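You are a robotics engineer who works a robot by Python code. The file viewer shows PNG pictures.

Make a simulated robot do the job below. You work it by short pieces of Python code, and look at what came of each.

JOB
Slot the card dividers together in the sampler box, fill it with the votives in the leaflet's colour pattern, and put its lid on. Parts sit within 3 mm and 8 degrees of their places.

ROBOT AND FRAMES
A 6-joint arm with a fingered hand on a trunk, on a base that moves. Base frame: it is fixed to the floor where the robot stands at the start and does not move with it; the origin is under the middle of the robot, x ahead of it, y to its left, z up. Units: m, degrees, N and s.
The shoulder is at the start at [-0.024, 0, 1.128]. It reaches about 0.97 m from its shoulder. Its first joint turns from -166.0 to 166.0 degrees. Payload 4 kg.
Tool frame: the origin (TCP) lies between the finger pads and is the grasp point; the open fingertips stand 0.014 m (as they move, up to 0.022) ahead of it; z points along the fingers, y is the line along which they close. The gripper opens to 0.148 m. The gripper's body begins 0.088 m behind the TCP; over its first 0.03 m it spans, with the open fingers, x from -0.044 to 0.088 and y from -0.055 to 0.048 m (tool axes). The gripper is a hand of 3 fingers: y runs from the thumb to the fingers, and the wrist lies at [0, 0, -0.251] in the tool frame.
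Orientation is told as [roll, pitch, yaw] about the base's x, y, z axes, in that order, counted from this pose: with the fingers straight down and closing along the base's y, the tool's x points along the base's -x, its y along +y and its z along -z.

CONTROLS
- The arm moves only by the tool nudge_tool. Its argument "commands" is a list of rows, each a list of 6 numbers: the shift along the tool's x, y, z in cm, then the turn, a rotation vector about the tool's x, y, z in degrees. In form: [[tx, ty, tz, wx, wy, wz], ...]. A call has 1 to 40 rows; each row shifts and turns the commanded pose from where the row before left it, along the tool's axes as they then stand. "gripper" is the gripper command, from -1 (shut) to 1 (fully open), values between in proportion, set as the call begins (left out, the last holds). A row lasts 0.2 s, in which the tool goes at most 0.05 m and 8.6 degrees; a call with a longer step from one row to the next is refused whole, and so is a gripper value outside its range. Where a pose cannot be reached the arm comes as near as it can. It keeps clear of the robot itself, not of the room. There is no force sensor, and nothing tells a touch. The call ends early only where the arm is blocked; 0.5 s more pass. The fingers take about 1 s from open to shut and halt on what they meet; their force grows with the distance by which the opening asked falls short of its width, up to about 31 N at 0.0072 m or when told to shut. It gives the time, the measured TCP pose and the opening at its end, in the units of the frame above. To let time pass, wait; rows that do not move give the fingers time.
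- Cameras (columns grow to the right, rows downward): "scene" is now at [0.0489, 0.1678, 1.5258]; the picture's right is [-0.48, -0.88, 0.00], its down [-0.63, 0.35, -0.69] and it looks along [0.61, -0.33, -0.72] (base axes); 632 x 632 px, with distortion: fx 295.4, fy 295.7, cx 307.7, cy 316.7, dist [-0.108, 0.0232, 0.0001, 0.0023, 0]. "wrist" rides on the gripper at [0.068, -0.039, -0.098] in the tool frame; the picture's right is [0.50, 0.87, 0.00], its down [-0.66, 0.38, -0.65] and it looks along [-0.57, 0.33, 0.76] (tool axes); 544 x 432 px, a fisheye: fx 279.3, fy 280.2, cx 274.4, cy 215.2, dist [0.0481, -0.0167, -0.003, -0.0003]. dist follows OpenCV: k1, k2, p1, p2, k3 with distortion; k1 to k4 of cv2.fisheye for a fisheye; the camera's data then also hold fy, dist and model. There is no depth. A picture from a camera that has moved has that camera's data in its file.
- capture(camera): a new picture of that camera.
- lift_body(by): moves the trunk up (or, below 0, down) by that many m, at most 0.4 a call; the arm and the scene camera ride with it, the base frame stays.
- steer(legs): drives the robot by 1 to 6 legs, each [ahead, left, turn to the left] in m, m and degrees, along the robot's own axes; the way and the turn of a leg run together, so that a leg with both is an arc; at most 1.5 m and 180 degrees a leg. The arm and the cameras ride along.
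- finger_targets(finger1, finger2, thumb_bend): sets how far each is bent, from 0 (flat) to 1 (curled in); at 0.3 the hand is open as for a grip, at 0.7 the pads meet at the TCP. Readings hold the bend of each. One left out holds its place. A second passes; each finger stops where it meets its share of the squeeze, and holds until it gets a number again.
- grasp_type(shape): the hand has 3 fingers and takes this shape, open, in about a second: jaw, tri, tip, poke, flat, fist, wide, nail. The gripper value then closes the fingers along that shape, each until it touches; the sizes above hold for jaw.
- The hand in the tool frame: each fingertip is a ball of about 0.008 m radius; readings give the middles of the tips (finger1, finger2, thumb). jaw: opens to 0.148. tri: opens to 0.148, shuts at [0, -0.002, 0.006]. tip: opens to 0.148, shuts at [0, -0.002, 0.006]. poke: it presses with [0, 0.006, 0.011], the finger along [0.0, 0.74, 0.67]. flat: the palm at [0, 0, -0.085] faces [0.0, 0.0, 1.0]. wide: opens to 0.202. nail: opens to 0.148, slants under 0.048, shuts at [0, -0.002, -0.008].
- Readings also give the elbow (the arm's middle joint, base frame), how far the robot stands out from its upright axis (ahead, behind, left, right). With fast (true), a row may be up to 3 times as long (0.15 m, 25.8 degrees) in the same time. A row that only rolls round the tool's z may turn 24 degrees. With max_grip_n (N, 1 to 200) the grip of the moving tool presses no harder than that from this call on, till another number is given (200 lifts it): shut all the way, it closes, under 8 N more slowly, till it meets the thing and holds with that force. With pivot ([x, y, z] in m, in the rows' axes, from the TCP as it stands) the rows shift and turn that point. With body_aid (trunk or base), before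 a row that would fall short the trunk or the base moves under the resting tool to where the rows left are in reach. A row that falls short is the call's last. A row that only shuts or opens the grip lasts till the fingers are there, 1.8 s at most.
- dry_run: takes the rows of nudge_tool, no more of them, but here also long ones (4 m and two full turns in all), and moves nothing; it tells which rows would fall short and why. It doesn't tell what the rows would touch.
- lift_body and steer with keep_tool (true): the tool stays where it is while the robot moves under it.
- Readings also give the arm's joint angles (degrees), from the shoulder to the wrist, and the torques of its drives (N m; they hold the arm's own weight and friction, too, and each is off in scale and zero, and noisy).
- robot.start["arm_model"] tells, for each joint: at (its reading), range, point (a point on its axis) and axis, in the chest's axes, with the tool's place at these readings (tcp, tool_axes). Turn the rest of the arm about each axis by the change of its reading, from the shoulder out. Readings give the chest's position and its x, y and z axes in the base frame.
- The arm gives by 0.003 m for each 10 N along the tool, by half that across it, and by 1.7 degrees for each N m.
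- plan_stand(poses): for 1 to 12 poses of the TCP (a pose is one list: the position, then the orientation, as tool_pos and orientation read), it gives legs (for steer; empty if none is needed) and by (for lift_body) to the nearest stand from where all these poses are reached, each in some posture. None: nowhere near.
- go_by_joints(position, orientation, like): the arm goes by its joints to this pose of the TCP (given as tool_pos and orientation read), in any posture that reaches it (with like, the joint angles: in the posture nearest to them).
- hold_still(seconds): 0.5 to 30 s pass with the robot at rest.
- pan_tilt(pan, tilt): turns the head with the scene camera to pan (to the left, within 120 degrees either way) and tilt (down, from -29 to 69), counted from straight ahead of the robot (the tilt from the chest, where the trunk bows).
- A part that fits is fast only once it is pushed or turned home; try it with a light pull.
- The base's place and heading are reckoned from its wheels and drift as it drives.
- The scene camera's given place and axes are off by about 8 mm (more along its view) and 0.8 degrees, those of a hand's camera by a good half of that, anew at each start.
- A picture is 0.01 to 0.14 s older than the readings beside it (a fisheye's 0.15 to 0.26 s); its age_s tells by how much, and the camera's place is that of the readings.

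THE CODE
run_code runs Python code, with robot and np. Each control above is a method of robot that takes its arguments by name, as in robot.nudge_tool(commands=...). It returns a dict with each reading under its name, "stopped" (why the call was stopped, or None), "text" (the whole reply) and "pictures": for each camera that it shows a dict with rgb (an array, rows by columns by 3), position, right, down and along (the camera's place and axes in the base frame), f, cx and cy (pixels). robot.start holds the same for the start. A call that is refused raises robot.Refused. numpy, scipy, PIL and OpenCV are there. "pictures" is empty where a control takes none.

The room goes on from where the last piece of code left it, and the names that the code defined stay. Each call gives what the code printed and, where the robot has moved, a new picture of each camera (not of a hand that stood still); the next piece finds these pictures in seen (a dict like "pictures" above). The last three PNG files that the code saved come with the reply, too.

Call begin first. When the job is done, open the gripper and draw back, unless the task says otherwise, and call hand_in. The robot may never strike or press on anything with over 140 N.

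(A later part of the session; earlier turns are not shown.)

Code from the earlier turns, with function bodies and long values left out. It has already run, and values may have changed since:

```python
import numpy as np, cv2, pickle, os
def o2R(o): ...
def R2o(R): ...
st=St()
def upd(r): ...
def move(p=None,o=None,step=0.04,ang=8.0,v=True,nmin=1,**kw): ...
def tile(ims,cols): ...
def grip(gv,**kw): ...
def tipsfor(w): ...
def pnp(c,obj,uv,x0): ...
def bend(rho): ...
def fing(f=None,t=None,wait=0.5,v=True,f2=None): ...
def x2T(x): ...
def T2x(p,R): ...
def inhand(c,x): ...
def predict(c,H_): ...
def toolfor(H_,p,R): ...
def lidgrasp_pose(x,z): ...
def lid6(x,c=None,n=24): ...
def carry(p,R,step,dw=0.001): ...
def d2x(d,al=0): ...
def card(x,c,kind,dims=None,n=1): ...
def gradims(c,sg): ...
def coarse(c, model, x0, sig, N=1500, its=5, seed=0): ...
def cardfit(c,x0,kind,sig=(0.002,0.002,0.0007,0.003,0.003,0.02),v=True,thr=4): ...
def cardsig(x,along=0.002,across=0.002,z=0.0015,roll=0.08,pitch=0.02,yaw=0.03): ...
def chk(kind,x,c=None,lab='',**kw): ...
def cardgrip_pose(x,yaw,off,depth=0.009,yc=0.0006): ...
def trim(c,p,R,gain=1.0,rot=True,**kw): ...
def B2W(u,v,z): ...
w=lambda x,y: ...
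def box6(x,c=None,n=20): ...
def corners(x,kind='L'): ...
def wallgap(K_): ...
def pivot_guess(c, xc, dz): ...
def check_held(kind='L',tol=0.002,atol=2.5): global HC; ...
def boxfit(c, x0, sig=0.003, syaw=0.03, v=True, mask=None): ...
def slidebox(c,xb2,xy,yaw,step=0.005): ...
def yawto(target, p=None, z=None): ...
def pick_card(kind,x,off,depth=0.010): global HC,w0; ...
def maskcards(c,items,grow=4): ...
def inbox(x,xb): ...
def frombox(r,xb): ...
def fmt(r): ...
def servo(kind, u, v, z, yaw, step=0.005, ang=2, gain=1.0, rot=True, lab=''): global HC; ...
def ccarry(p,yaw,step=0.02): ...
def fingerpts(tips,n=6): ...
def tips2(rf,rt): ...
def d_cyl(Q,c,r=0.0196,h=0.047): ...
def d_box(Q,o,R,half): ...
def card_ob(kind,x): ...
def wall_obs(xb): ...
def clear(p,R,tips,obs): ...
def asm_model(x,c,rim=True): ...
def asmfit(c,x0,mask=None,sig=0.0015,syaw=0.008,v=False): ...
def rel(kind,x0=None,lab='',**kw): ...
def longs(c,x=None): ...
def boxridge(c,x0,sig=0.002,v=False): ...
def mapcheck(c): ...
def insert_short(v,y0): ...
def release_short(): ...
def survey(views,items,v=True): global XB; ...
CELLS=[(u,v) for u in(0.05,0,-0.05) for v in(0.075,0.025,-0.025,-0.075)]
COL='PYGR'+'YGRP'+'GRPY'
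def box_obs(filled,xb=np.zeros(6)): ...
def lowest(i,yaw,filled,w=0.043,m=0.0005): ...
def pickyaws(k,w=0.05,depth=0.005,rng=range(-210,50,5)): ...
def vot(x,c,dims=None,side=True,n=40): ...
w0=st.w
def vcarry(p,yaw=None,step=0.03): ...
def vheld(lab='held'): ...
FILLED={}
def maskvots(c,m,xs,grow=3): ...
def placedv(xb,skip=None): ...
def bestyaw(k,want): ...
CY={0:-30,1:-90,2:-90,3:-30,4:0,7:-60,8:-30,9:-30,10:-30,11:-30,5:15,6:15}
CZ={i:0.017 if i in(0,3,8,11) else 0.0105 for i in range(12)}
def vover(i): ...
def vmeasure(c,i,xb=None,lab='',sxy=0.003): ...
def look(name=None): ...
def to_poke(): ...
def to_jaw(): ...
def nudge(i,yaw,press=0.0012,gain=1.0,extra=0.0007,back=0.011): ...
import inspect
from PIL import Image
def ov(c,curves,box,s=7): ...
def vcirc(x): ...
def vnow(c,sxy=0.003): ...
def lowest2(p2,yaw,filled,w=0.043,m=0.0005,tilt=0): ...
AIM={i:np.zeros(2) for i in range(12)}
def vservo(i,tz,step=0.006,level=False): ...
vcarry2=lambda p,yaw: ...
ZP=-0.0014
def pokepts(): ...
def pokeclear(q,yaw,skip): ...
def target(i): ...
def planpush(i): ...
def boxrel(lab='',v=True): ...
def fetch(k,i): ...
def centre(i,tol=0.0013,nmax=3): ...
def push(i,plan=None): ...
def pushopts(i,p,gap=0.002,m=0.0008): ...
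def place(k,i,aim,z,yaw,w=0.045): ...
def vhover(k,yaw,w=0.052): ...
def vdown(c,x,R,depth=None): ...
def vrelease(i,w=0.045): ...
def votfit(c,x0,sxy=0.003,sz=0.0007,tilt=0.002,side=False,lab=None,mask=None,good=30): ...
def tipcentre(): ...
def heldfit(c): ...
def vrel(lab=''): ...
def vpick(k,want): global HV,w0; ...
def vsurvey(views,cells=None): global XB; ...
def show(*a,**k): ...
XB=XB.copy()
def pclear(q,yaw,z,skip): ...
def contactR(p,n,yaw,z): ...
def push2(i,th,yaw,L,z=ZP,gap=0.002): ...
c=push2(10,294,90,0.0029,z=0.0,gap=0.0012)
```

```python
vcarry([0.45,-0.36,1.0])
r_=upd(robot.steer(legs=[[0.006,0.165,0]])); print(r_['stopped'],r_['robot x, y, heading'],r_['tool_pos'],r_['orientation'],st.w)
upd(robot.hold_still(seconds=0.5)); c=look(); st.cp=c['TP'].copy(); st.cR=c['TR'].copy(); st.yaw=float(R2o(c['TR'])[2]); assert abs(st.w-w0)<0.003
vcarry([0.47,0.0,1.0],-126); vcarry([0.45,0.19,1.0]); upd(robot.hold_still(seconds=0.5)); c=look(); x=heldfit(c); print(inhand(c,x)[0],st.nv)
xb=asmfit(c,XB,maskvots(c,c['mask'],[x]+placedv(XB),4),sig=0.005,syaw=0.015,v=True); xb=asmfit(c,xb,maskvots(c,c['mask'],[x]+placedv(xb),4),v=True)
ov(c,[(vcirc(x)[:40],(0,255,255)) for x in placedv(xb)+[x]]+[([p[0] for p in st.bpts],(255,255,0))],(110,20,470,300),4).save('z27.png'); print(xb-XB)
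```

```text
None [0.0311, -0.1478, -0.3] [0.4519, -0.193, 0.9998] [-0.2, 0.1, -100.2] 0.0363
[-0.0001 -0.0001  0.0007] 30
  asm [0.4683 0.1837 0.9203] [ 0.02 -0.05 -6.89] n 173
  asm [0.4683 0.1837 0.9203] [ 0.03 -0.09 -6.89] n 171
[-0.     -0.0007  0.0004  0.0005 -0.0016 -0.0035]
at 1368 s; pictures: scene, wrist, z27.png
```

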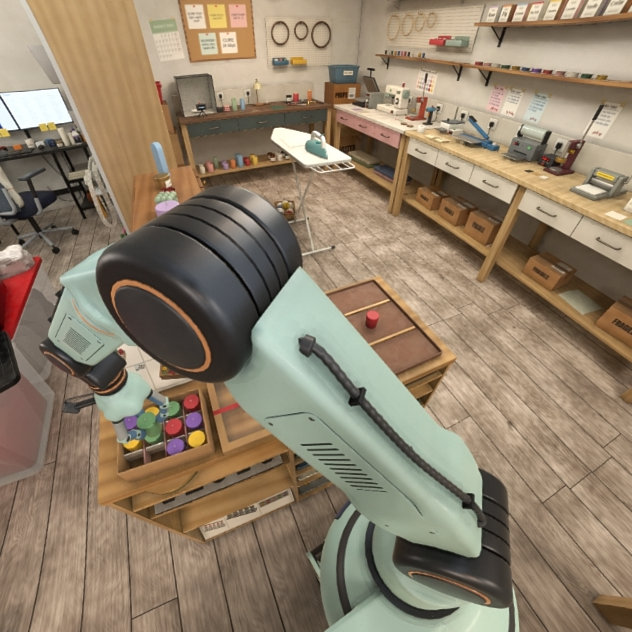

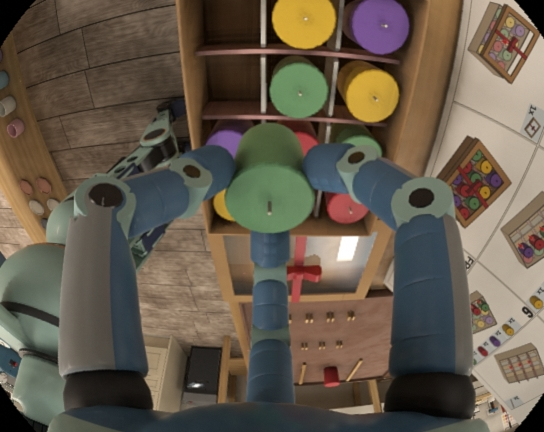

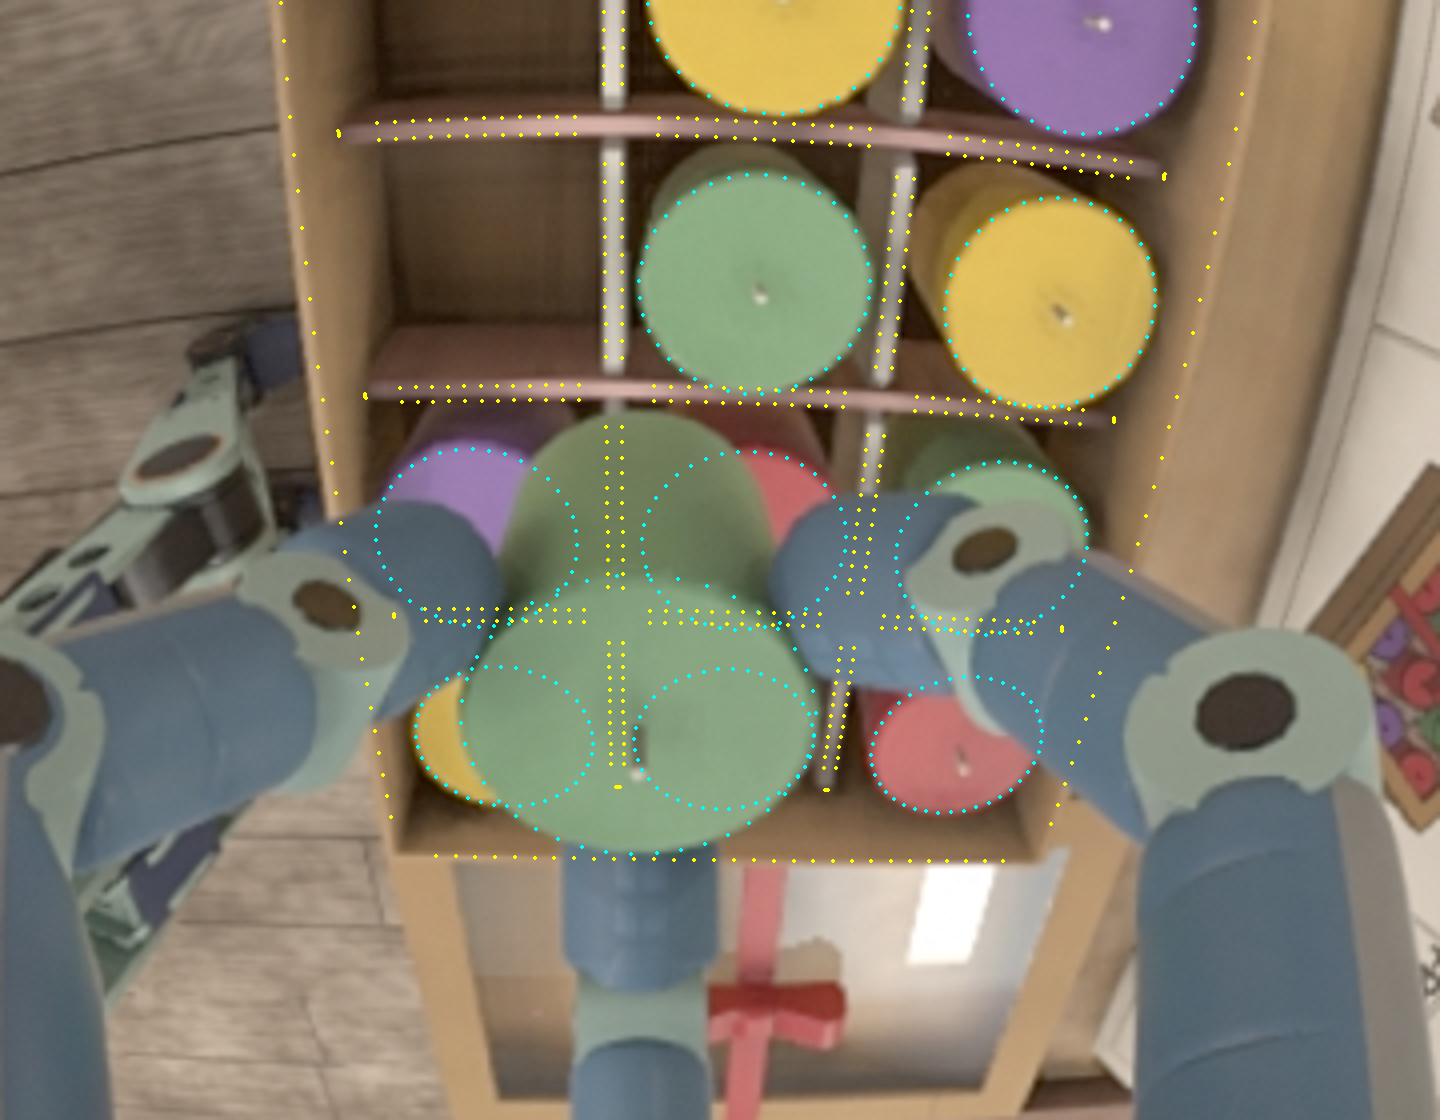

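```python
XB=XB.copy(); XB[:2]=xb[:2]; XB[5]=xb[5]
AIM[8]=np.array([0.0036,-0.0036]); CZ[8]=0.013; CY[8]=-135
c=vover(8); c=vrelease(8); print('box',((st.xb-XB)[:3]*1e3).round(1)); show(c,'z28.png')
```

```text
over u -50.0 v 78.0 z 54.4 tilt 0.8 -0.3 tcp z 55.9 | n 34 109 hand [-0.8  0.2  1.4] tips [-0.2 -1.1] | box d [-0.5  0.3  0.7] -0.1 tq -23.68
 u -46.2 v 70.8 z 33.1 tilt -0.0 -0.1 tcp z 34.5 | n 34 105 hand [-0.9  0.1  1.3] tips [-0.2 -1.1] | box d [-0.7  1.1  1. ] 0.06 tq -23.72
 u -46.1 v 71.1 z 14.9 tilt 0.4 0.2 tcp z 16.1 | n 27 102 hand [-0.7  0.1  1.1] tips [-0.1 -1.1] | box d [-0.9  1.4  0.7] 0.11 tq -24.35
 u -46.0 v 70.8 z 12.1 tilt 0.2 0.1 tcp z 13.4 | n 24 98 hand [-0.7  0.1  1.1] tips [-0.3 -1. ] | box d [-0.5  1.5  0.7] 0.12 tq -24.28
ready: off mm [ 0.3 -0.5]
 cell 8 G off mm [-0.7 -5. ] |5.1| z -12.3 n 40
box [-0.7 -0.   0.1]
at 1382 s; pictures: scene, wrist, z28.png
```

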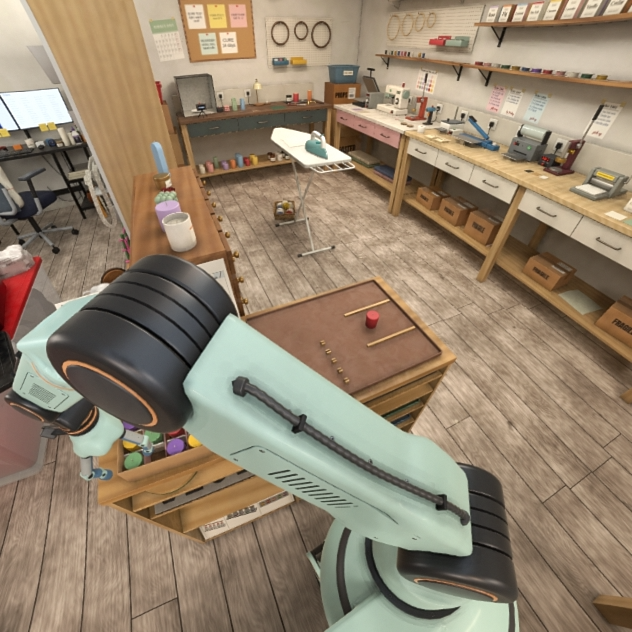

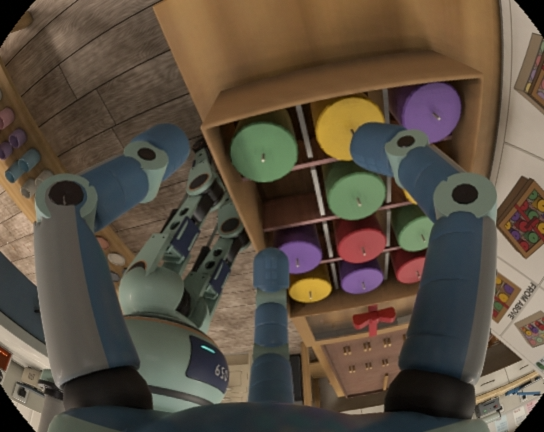

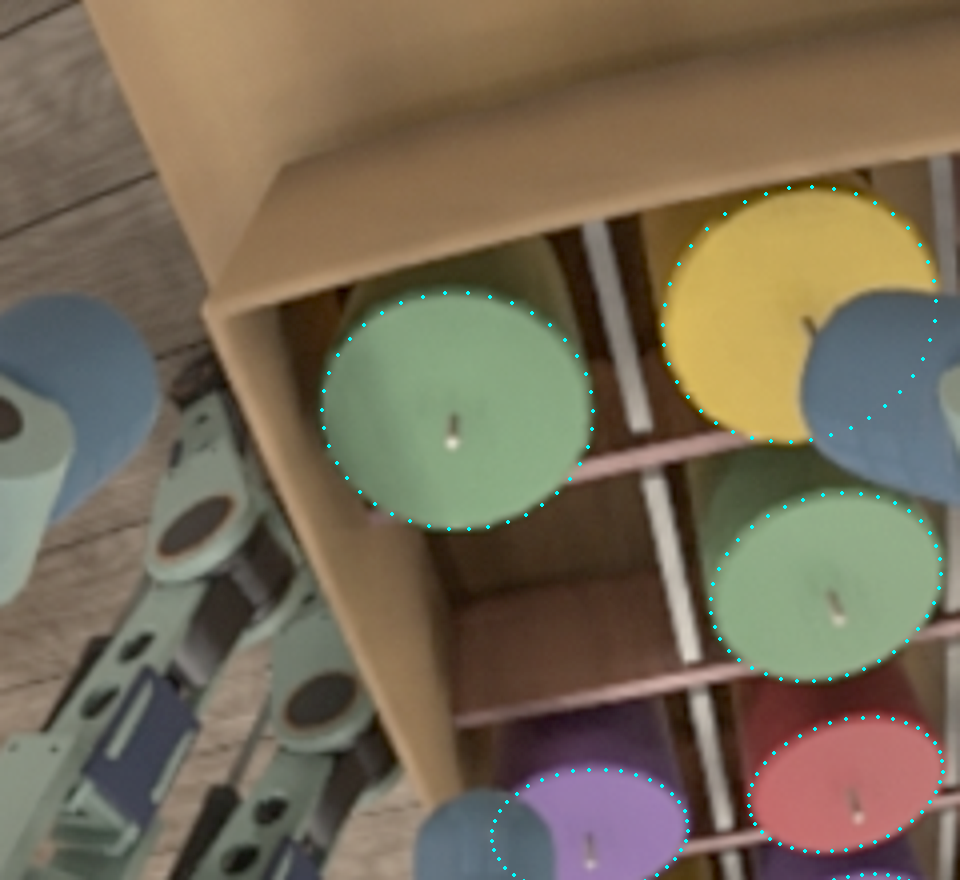

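```python
XB[:2]+=[-0.0005,0.0005]
c=push2(8,78,70,0.0044,z=-0.001,gap=0.002); show(c,'z29.png')
```

```text
push cell 8 dir 78 yaw 70 R 26.3 len 4.4 clear [ 7. 20.]
  down [0.7 1. ] z -1.4 tq -0.1 | end short by 0.4 side 0.1 z -0.3 tq -0.2
  after cell 8 G off mm [-0.1 -0.4] |0.4| z -11.6 n 40
  moved [0.6 4.6] box [0.1 1.2 0.2]
at 1406 s; pictures: scene, wrist, z29.png
```

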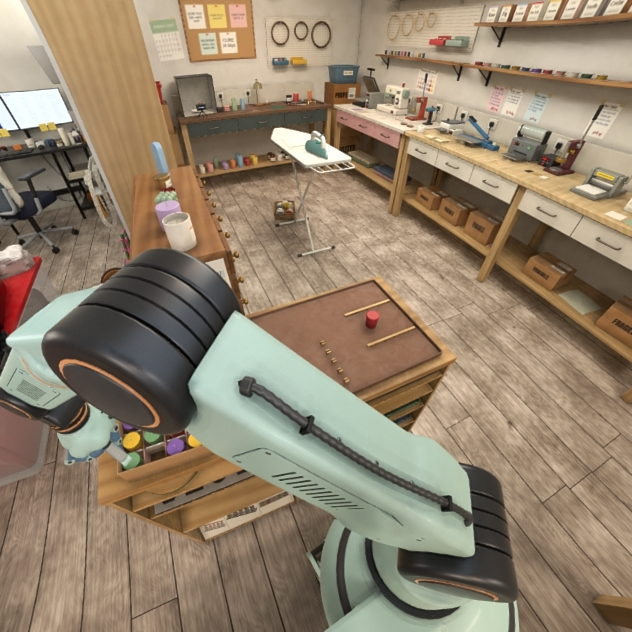

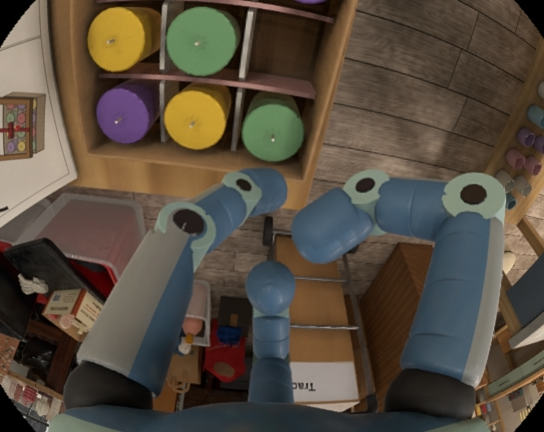

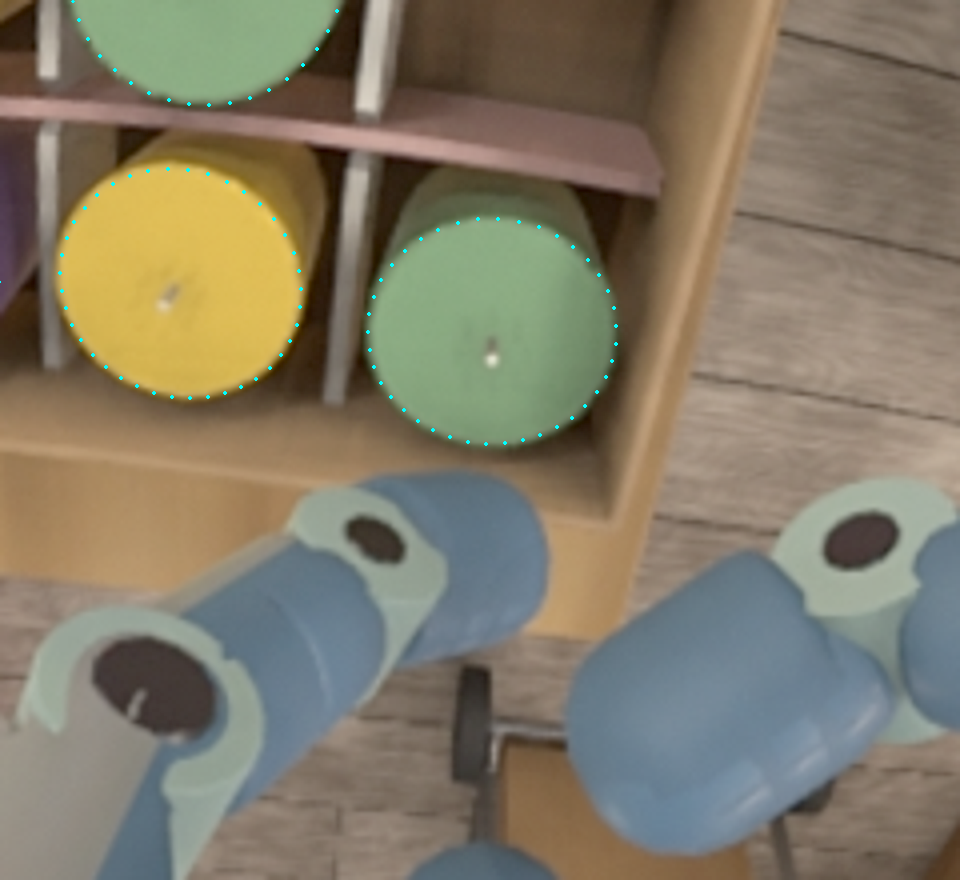

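```python
to_jaw(); grip(1.0); XB[1]+=0.0005
xbm,ims=vsurvey([((-0.02,0.0,0.06),60),((-0.02,0.0,0.06),-30),((-0.02,0.0,0.06),-120),((-0.02,0.0,0.06),-200)]); print(xbm-XB)
Image.fromarray(np.hstack([ims[1],ims[3]])).save('z30.png')
```

```text
view 60 box d [0.1 0.1 0.3] -0.41 n 244
view -30 box d [-0.3  0.2  0.1] -0.73 n 200
view -120 box d [-0.4 -0.3  0.6] -0.01 n 238
view -200 box d [ 0.4 -0.5 -0.1] -0.25 n 220
cell 3 R off [ 1.8 -0.5] |1.8| z -11.9 spread [1.4 0.3] 4
cell 2 G off [-0.3 -0.6] |0.7| z -11.6 spread [0.5 0.6] 4
cell 1 Y off [ 1.8 -0.1] |1.8| z -11.4 spread [0.4 0.5] 4
cell 0 P off [-0.4  0.2] |0.4| z -11.5 spread [0.7 0.6] 3
cell 7 P off [0.2 0.4] |0.4| z -11.6 spread [0.9 0.4] 3
cell 6 R off [ 0.7 -0.7] |1.0| z -11.6 spread [0.7 0.5] 4
cell 5 G off [-0.6 -0.5] |0.8| z -11.4 spread [0.7 0.8] 4
cell 4 Y off [-0.2 -1.6] |1.6| z -11.3 spread [1.  0.5] 4
cell 11 Y off [1.5 0.6] |1.6| z -11.6 spread [1.2 0.9] 3
cell 10 P off [-0.9 -0.1] |0.9| z -11.8 spread [0.3 0.7] 4
cell 8 G off [-0.1 -0. ] |0.1| z -11.7 spread [1.1 0.7] 4
[-0.     -0.0001  0.0002 -0.0019  0.0001 -0.0061]
at 1421 s; pictures: scene, wrist, z30.png
```

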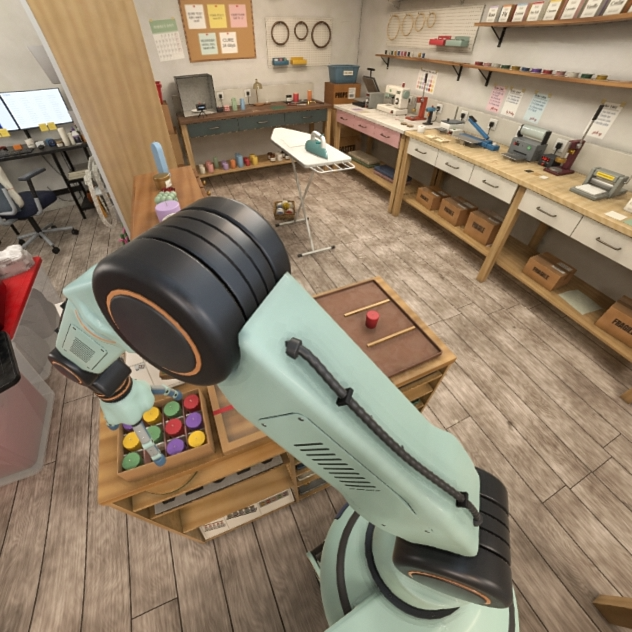

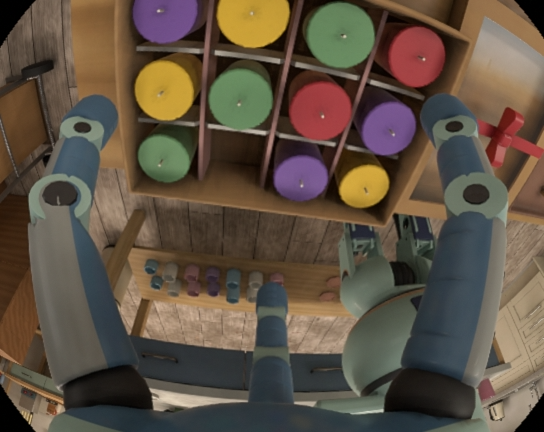

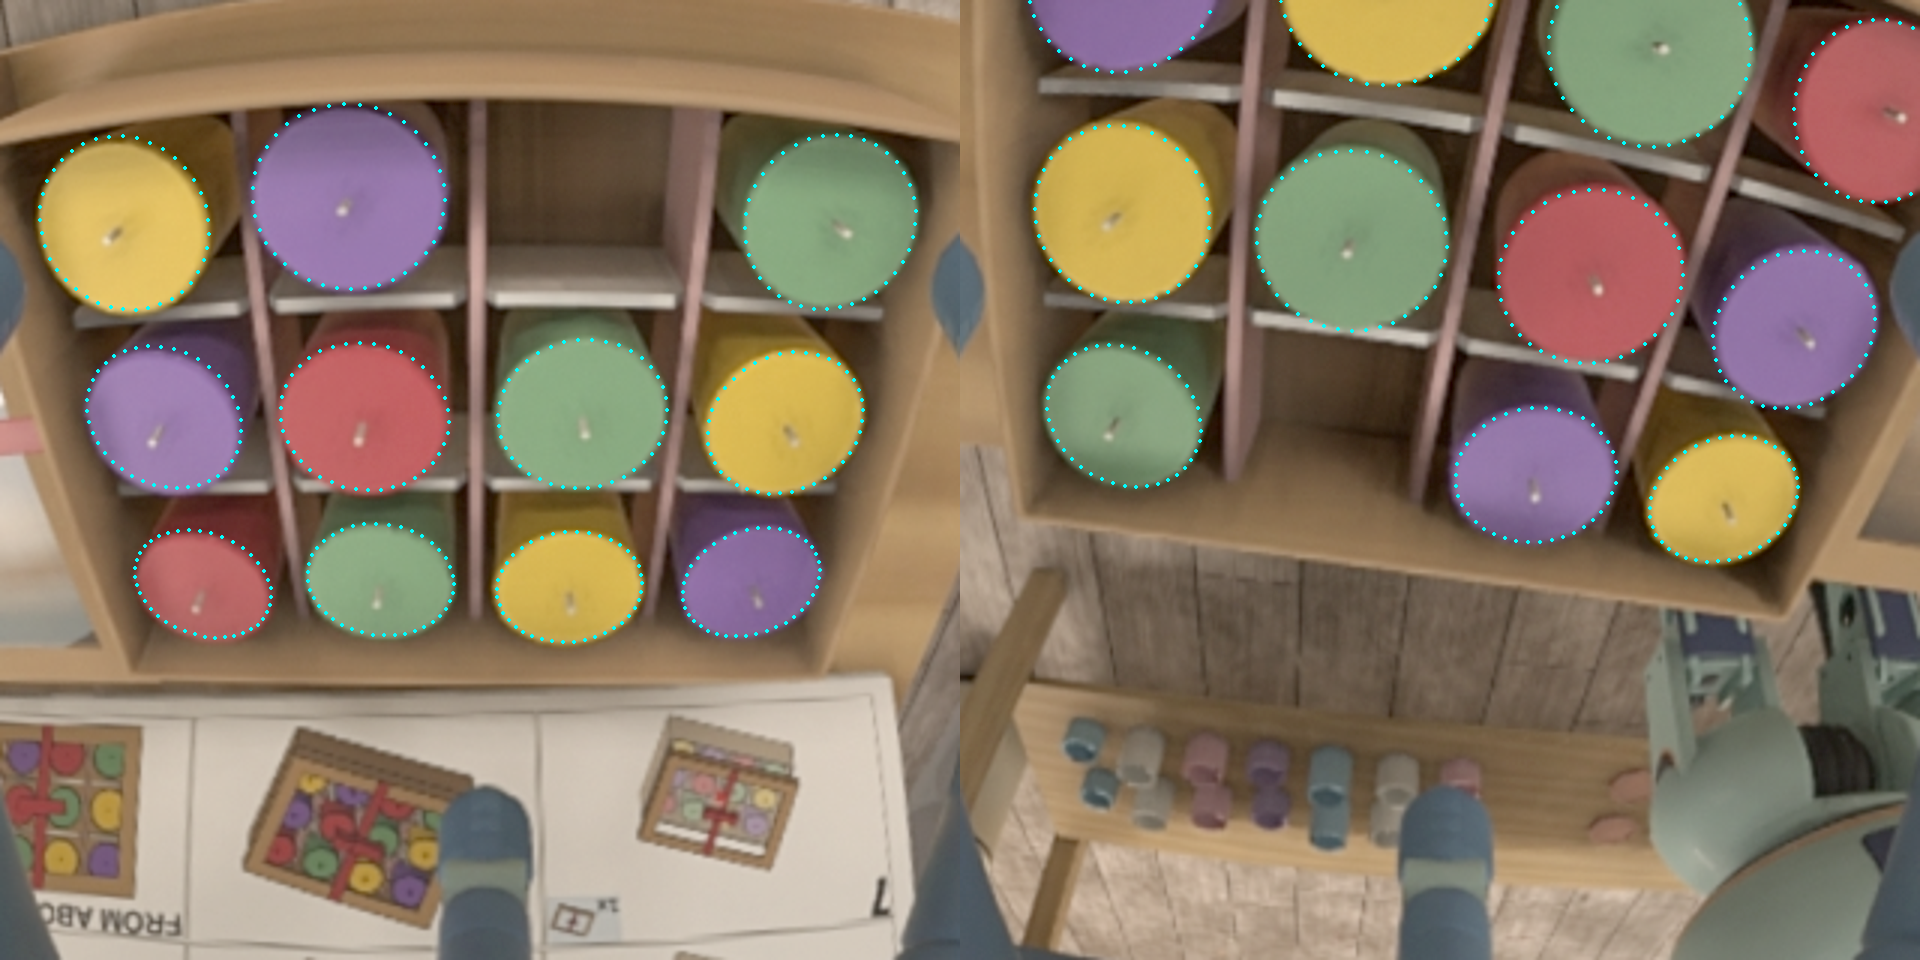

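```python
XB[5]+=-0.005
print([(y,z,clear(np.r_[-0.05+0.0036,0.025,z],o2R([0,0,y]),tipsfor(0.044),box_obs(list(FILLED)))) for y in (-150,) for z in (0.005,0.006,0.007)])
c=place('R3',9,(0.0036,0),0.006,-150); show(c,'z31.png')
```

```text
[(-150, 0.005, (0.0015, 'wall1')), (-150, 0.006, (0.002, 'wall1')), (-150, 0.007, (0.0025, 'wall1'))]
finger clearance (0.0022, 'wall1')
pick R3 yaw -130 clear 9
hover votive [ 0.5305 -0.4745  0.91  ] [ 0. -0.] in tool mm [-1.4 -0.9 25. ] n 38
down votive [ 0.5304 -0.4748  0.9103] [-0.  0.] in tool mm [ 0.3 -1.1  3.3] n 32
trim votive [ 0.531  -0.4738  0.9103] [-0.  0.] in tool mm [1.4 0.9 0.6] n 29
lift: in hand [-0.3  0.8  0.3] tips [0.5 0.2] n 32
over u -47.7 v 30.4 z 54.0 tilt 0.1 -0.3 tcp z 54.6 | n 32 193 hand [ 1.1 -0.   0.6] tips [ 1.1 -0.3] | box d [-0.5  0.1  0.5] 0.32 tq -22.34
 u -46.6 v 24.1 z 33.5 tilt 0.1 -0.2 tcp z 34.1 | n 33 176 hand [ 1.1 -0.   0.6] tips [ 1.1 -0.3] | box d [-0.1  0.3  0.6] 0.32 tq -22.25
 u -46.5 v 24.5 z 10.1 tilt -0.4 0.2 tcp z 10.2 | n 33 149 hand [0.4 0.5 0.1] tips [1.  0.1] | box d [ 0.2 -0.3  1.1] 0.28 tq -22.79
 u -46.5 v 24.5 z 6.0 tilt -0.5 0.3 tcp z 6.1 | n 34 147 hand [0.4 0.5 0. ] tips [1.  0.1] | box d [-0.1 -0.3  1.2] 0.27 tq -22.86
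 u -47.0 v 25.6 z 5.9 tilt -0.5 0.2 tcp z 6.0 | n 32 142 hand [0.4 0.5 0. ] tips [1.  0.1] | box d [ 0.4 -0.1  1. ] 0.3 tq -22.71
 u -46.4 v 24.5 z 5.8 tilt -0.5 0.2 tcp z 5.8 | n 32 143 hand [0.4 0.5 0.1] tips [1.  0.1] | box d [-0.3 -0.5  0.4] 0.26 tq -22.6
 u -46.0 v 25.5 z 6.4 tilt -0.5 0.2 tcp z 6.5 | n 32 144 hand [0.3 0.5 0.1] tips [1.  0.1] | box d [-0.3 -0.6  0.6] 0.25 tq -22.55
ready: off mm [0.3 0.3]
 cell 9 R off mm [4.1 2.1] |4.6| z -11.7 n 36
box [-0.3 -1.2  0.1]
at 1460 s; pictures: scene, wrist, z31.png
```

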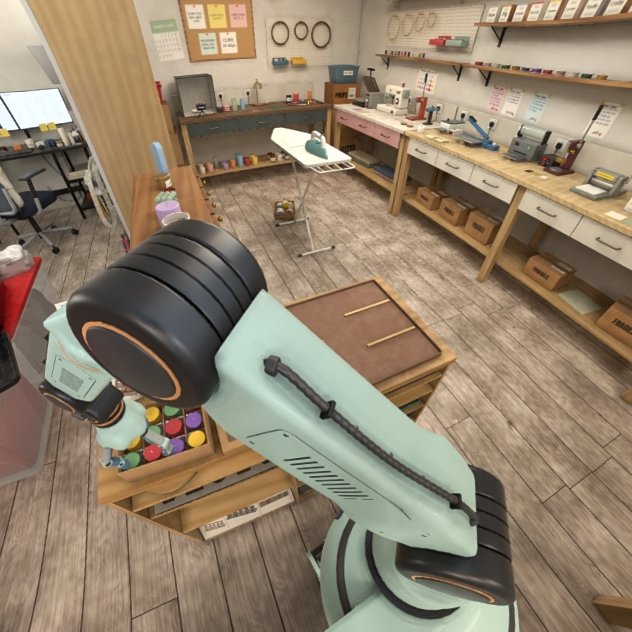

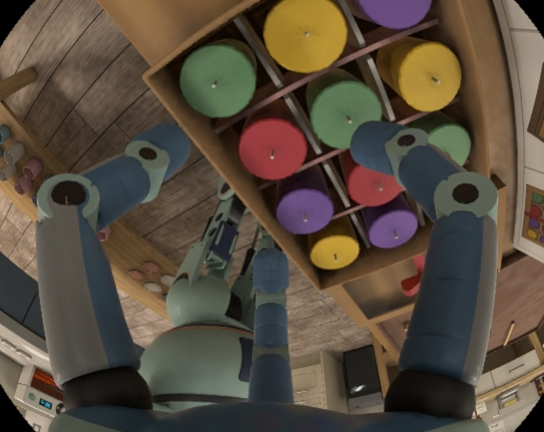

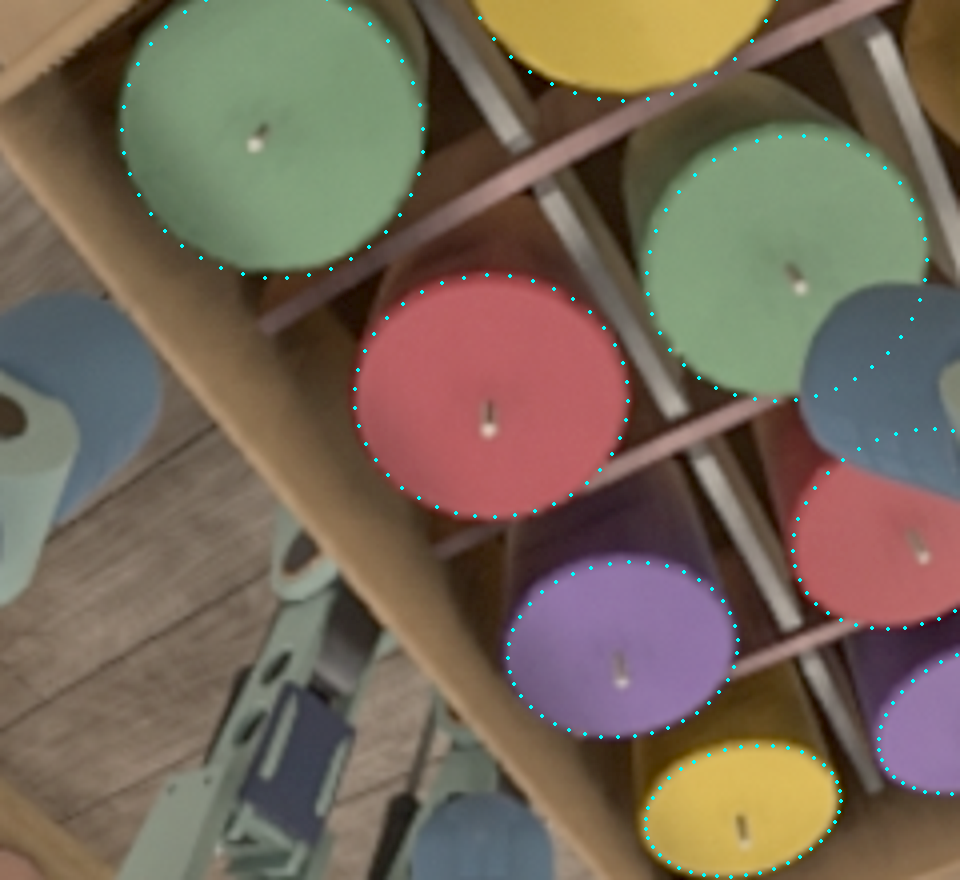

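```python
grip(1.0); XB[5]+=0.004
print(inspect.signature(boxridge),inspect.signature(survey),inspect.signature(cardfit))
def rsurvey(views,keep=None):
    res={i:[] for i in FILLED}; xbs=[]; ims=[]; cams=[]
    for (u,v,z),yaw in views:
        yawto(np.degrees(XB[5])+yaw,B2W(u,v,0.9199+z)); upd(robot.hold_still(seconds=0.5)); c=look(); cams.append(c)
        xb=boxridge(c,XB); xa=asmfit(c,XB,maskvots(c,c['mask'],placedv(XB),4)); xbs.append(xb)
        print('view',yaw,'rim d',((xb-XB)[:3]*1e3).round(1),np.degrees(xb[5]-XB[5]).round(2),'| grid d',((xa-XB)[:3]*1e3).round(1),np.degrees(xa[5]-XB[5]).round(2),'n',st.nb)
        for i in res:
            x=votfit(c,frombox(np.r_[FILLED[i][:2],-0.0117,0,0,0],xb),sz=0.0003,good=24)
            if st.nv>=24: res[i].append(inbox(x,xb)[:3])
        ims.append(np.array(ov(c,[(vcirc(x)[:40],(0,255,255)) for x in placedv(xb)],(110,0,430,280),3)))
    for i in sorted(res):
        l=res[i]
        if l:
            l=np.array(l); m=l.mean(0); FILLED[i]=np.r_[m,0,0,0]; e=(m[:2]-CELLS[i])*1e3
            print('cell',i,COL[i],'off',e.round(1),'|%.1f|'%np.hypot(*e),'z %.1f'%(m[2]*1e3),'spread',(np.ptp(l[:,:2],axis=0)*1e3).round(1),len(l))
        else: print('cell',i,'not seen')
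    st.cams=cams
    return np.mean(xbs,0),ims
VIEWS=[((0.015,0.0,0.075),-210),((0.0,-0.02,0.075),-120),((0.0,0.0,0.075),-30),((0.0,0.02,0.075),60)]
xbm,ims=rsurvey(VIEWS); print(xbm-XB)
tile(ims,2) if False else None
Image.fromarray(np.vstack([np.hstack(ims[:2]),np.hstack(ims[2:])])).save('z32.png')
```

```text
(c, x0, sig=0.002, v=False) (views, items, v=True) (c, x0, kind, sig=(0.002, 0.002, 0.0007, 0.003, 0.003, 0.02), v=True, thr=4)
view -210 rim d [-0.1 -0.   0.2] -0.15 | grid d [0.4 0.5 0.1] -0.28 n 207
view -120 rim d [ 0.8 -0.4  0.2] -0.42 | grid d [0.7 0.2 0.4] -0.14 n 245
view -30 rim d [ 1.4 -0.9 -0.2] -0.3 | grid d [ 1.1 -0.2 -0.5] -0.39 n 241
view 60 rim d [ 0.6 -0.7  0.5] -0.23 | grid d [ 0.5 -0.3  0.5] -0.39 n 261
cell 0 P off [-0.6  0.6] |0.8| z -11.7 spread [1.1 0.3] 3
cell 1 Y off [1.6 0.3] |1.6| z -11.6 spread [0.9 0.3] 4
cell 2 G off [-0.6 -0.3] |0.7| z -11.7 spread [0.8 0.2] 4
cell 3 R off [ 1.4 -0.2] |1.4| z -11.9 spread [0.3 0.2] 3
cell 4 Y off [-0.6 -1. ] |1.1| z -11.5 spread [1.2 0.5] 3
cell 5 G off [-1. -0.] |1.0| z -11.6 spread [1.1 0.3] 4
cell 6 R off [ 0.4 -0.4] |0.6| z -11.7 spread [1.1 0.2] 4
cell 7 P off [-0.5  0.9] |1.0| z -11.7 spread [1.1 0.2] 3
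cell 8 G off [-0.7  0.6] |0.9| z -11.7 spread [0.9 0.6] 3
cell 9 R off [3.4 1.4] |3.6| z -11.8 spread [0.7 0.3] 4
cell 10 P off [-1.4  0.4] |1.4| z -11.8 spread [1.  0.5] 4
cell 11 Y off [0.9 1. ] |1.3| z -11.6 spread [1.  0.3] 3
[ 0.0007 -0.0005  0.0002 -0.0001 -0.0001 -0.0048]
at 1475 s; pictures: scene, wrist, z32.png
```

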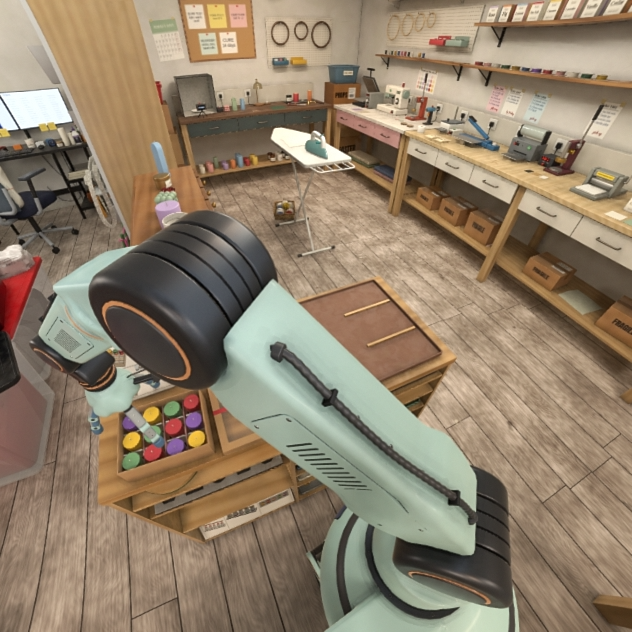

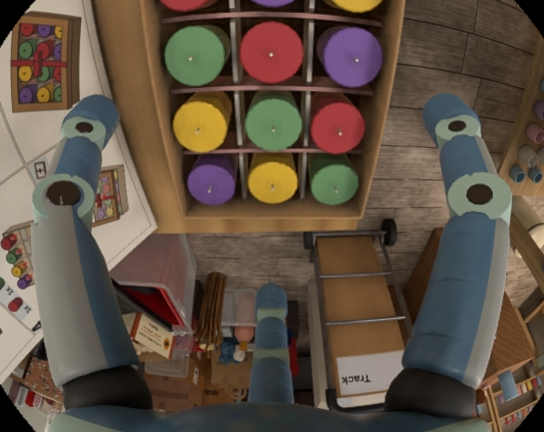

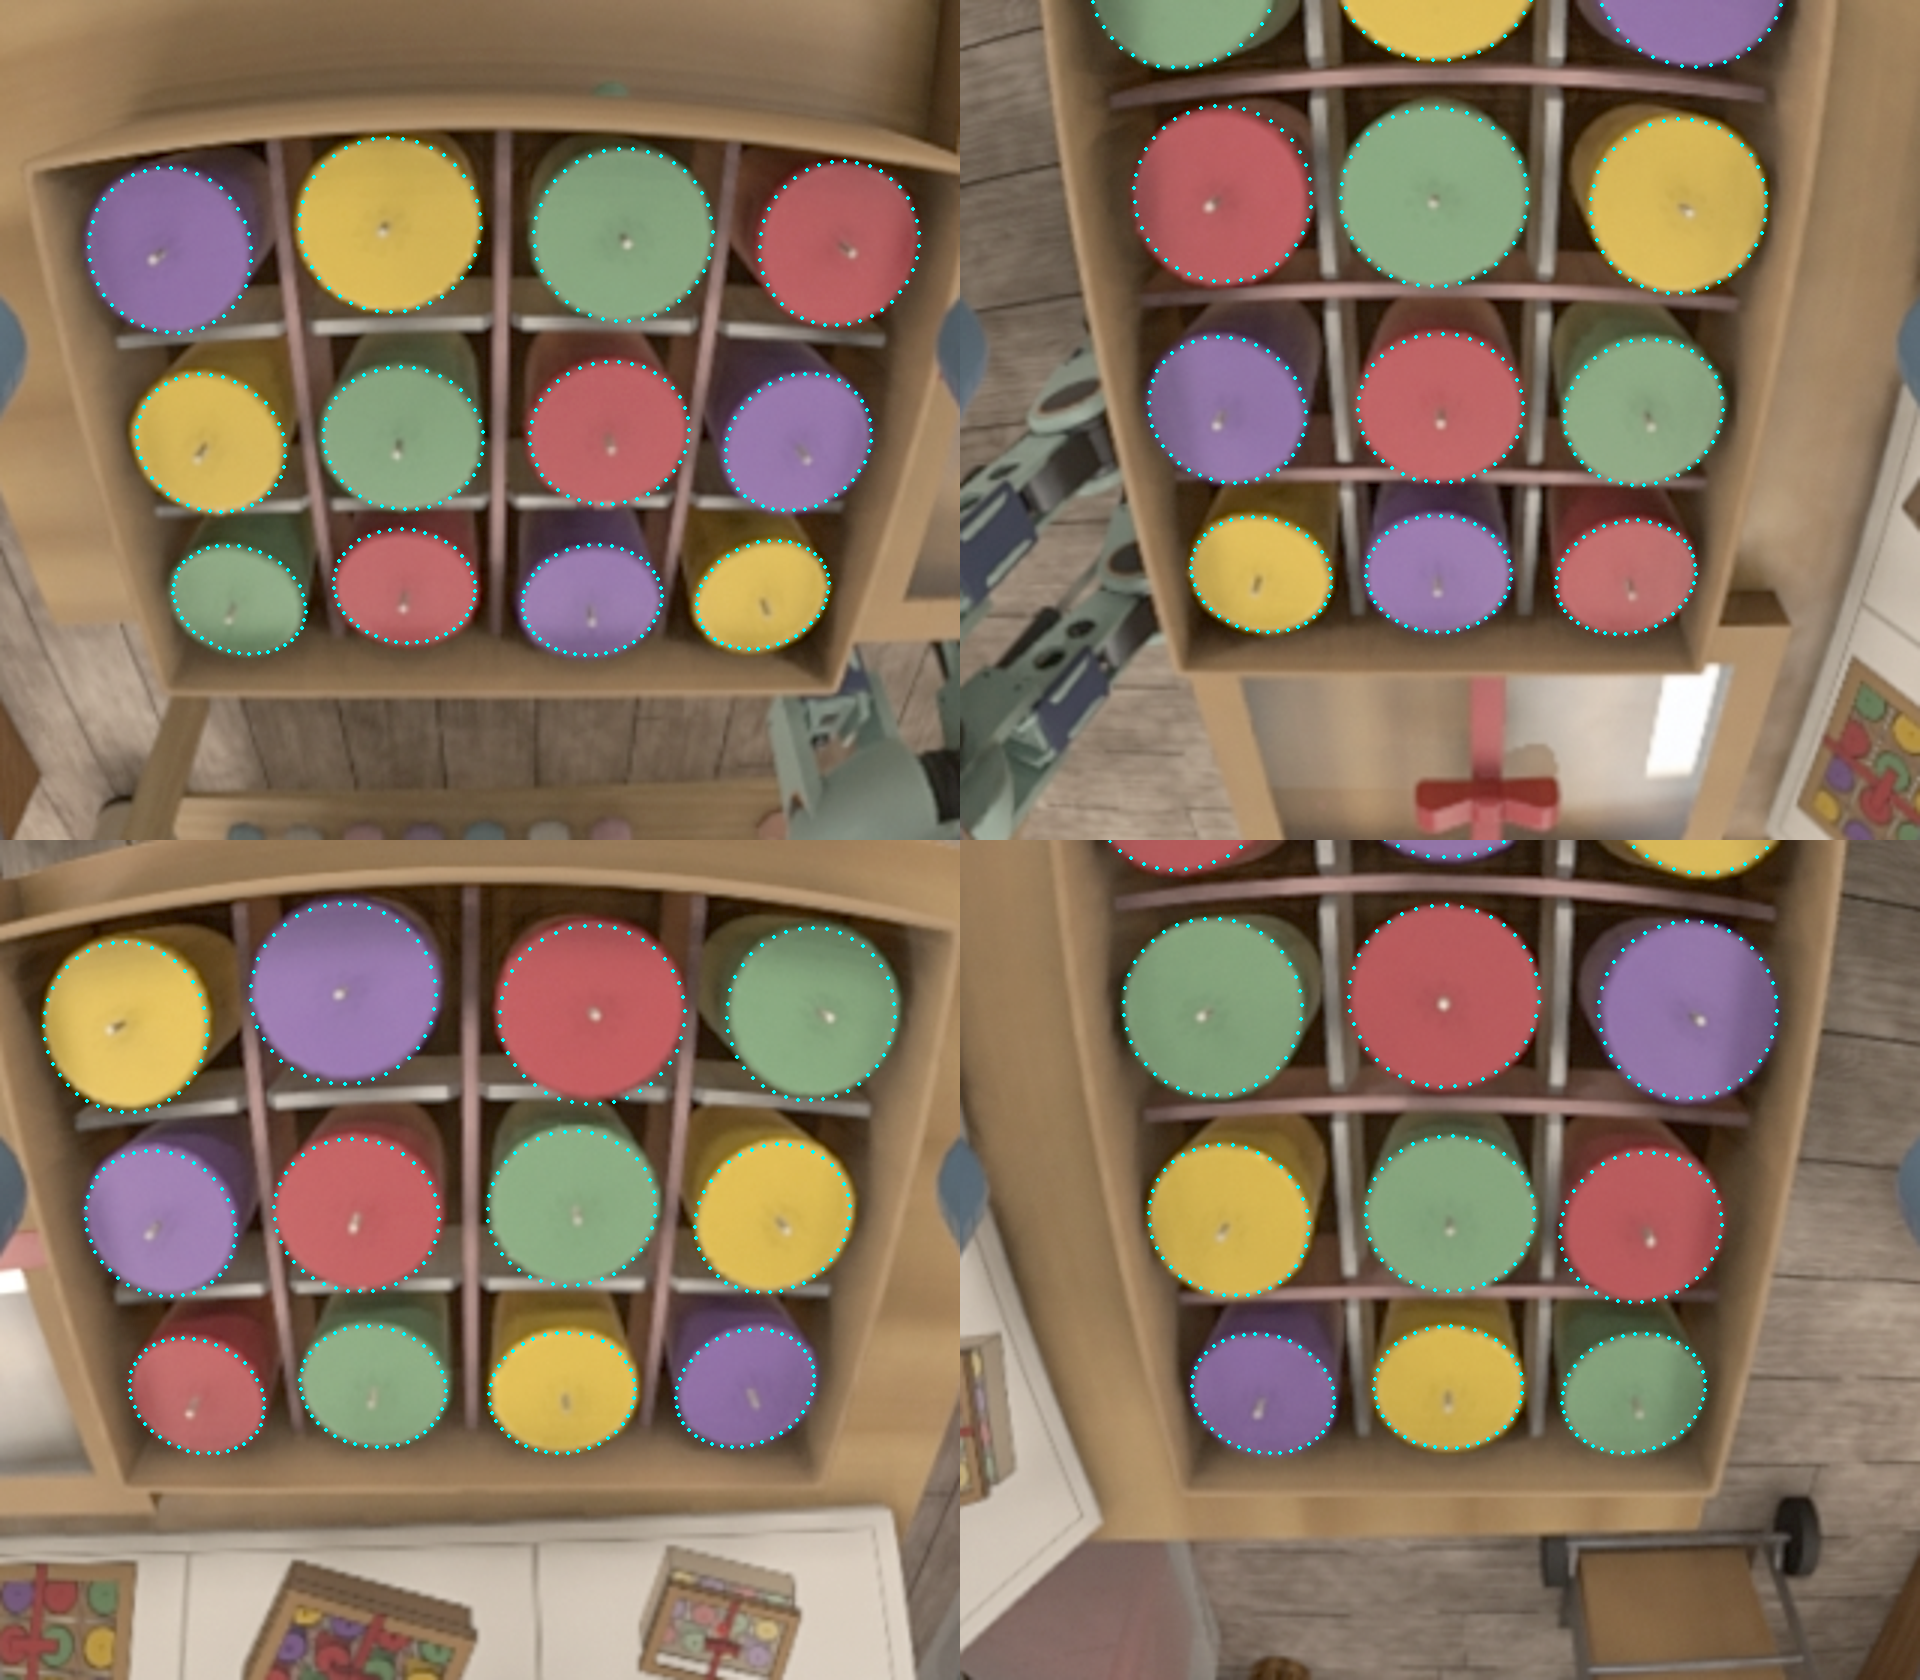

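```python
XB[:2]=xbm[:2]; XB[5]=xbm[5]
def bestpush(i,zs=(0.0,),gap=0.0012,short=0.0003):
    p=FILLED[i][:2]; e=p-target(i); out_=[]
    for z in zs:
        for th in range(0,360,3):
            n=np.array([np.cos(np.radians(th)),np.sin(np.radians(th))]); L=-e@n
            if L<0.7*np.linalg.norm(e): continue
            for a in (20,160,0,180,-15,195):
                yaw=(th-180+a+215)%360-215
                if yaw>100: continue
                rc=contactR(p,n,yaw,z); cl=min(np.minimum(pclear(p-(rc+gap)*n,yaw,z,i),pclear(p+(L-rc)*n,yaw,z,i))[:2])
                if cl>0.0012: out_.append((np.linalg.norm(e+L*n)-0.3*min(cl,0.003)+abs(yaw+60)*1e-6,th,yaw,L-short,z,cl))
    return sorted(out_)[:3]
bp=bestpush(9); print(bp)
_,th,yaw,L,z,cl=bp[0]; c=push2(9,th,yaw,L,z=z,gap=0.0012); show(c,'z33.png')
```

```text
[(np.float64(-5.912765562166147e-05), 216, -129, np.float64(0.0030752602701234087), 0.0, np.float64(0.0034925880273219082)), (np.float64(-2.119987515021526e-05), 216, -144, np.float64(0.0030752602701234087), 0.0, np.float64(0.002923574065095179)), (np.float64(-1.928081754154521e-05), 213, -132, np.float64(0.0031110312704694604), 0.0, np.float64(0.0022848262129742756))]
push cell 9 dir 216 yaw -129 R 25.6 len 3.1 clear [7.7 3.5]
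  down [-0.2 -0.3] z 0.3 tq -0.7 | end short by 0.1 side -0.9 z 0.4 tq +0.4
  after cell 9 R off mm [ 1.3 -0.6] |1.4| z -11.9 n 32
  moved [-2.1 -2. ] box [-0.4 -0.5  0.9]
at 1497 s; pictures: scene, wrist, z33.png
```

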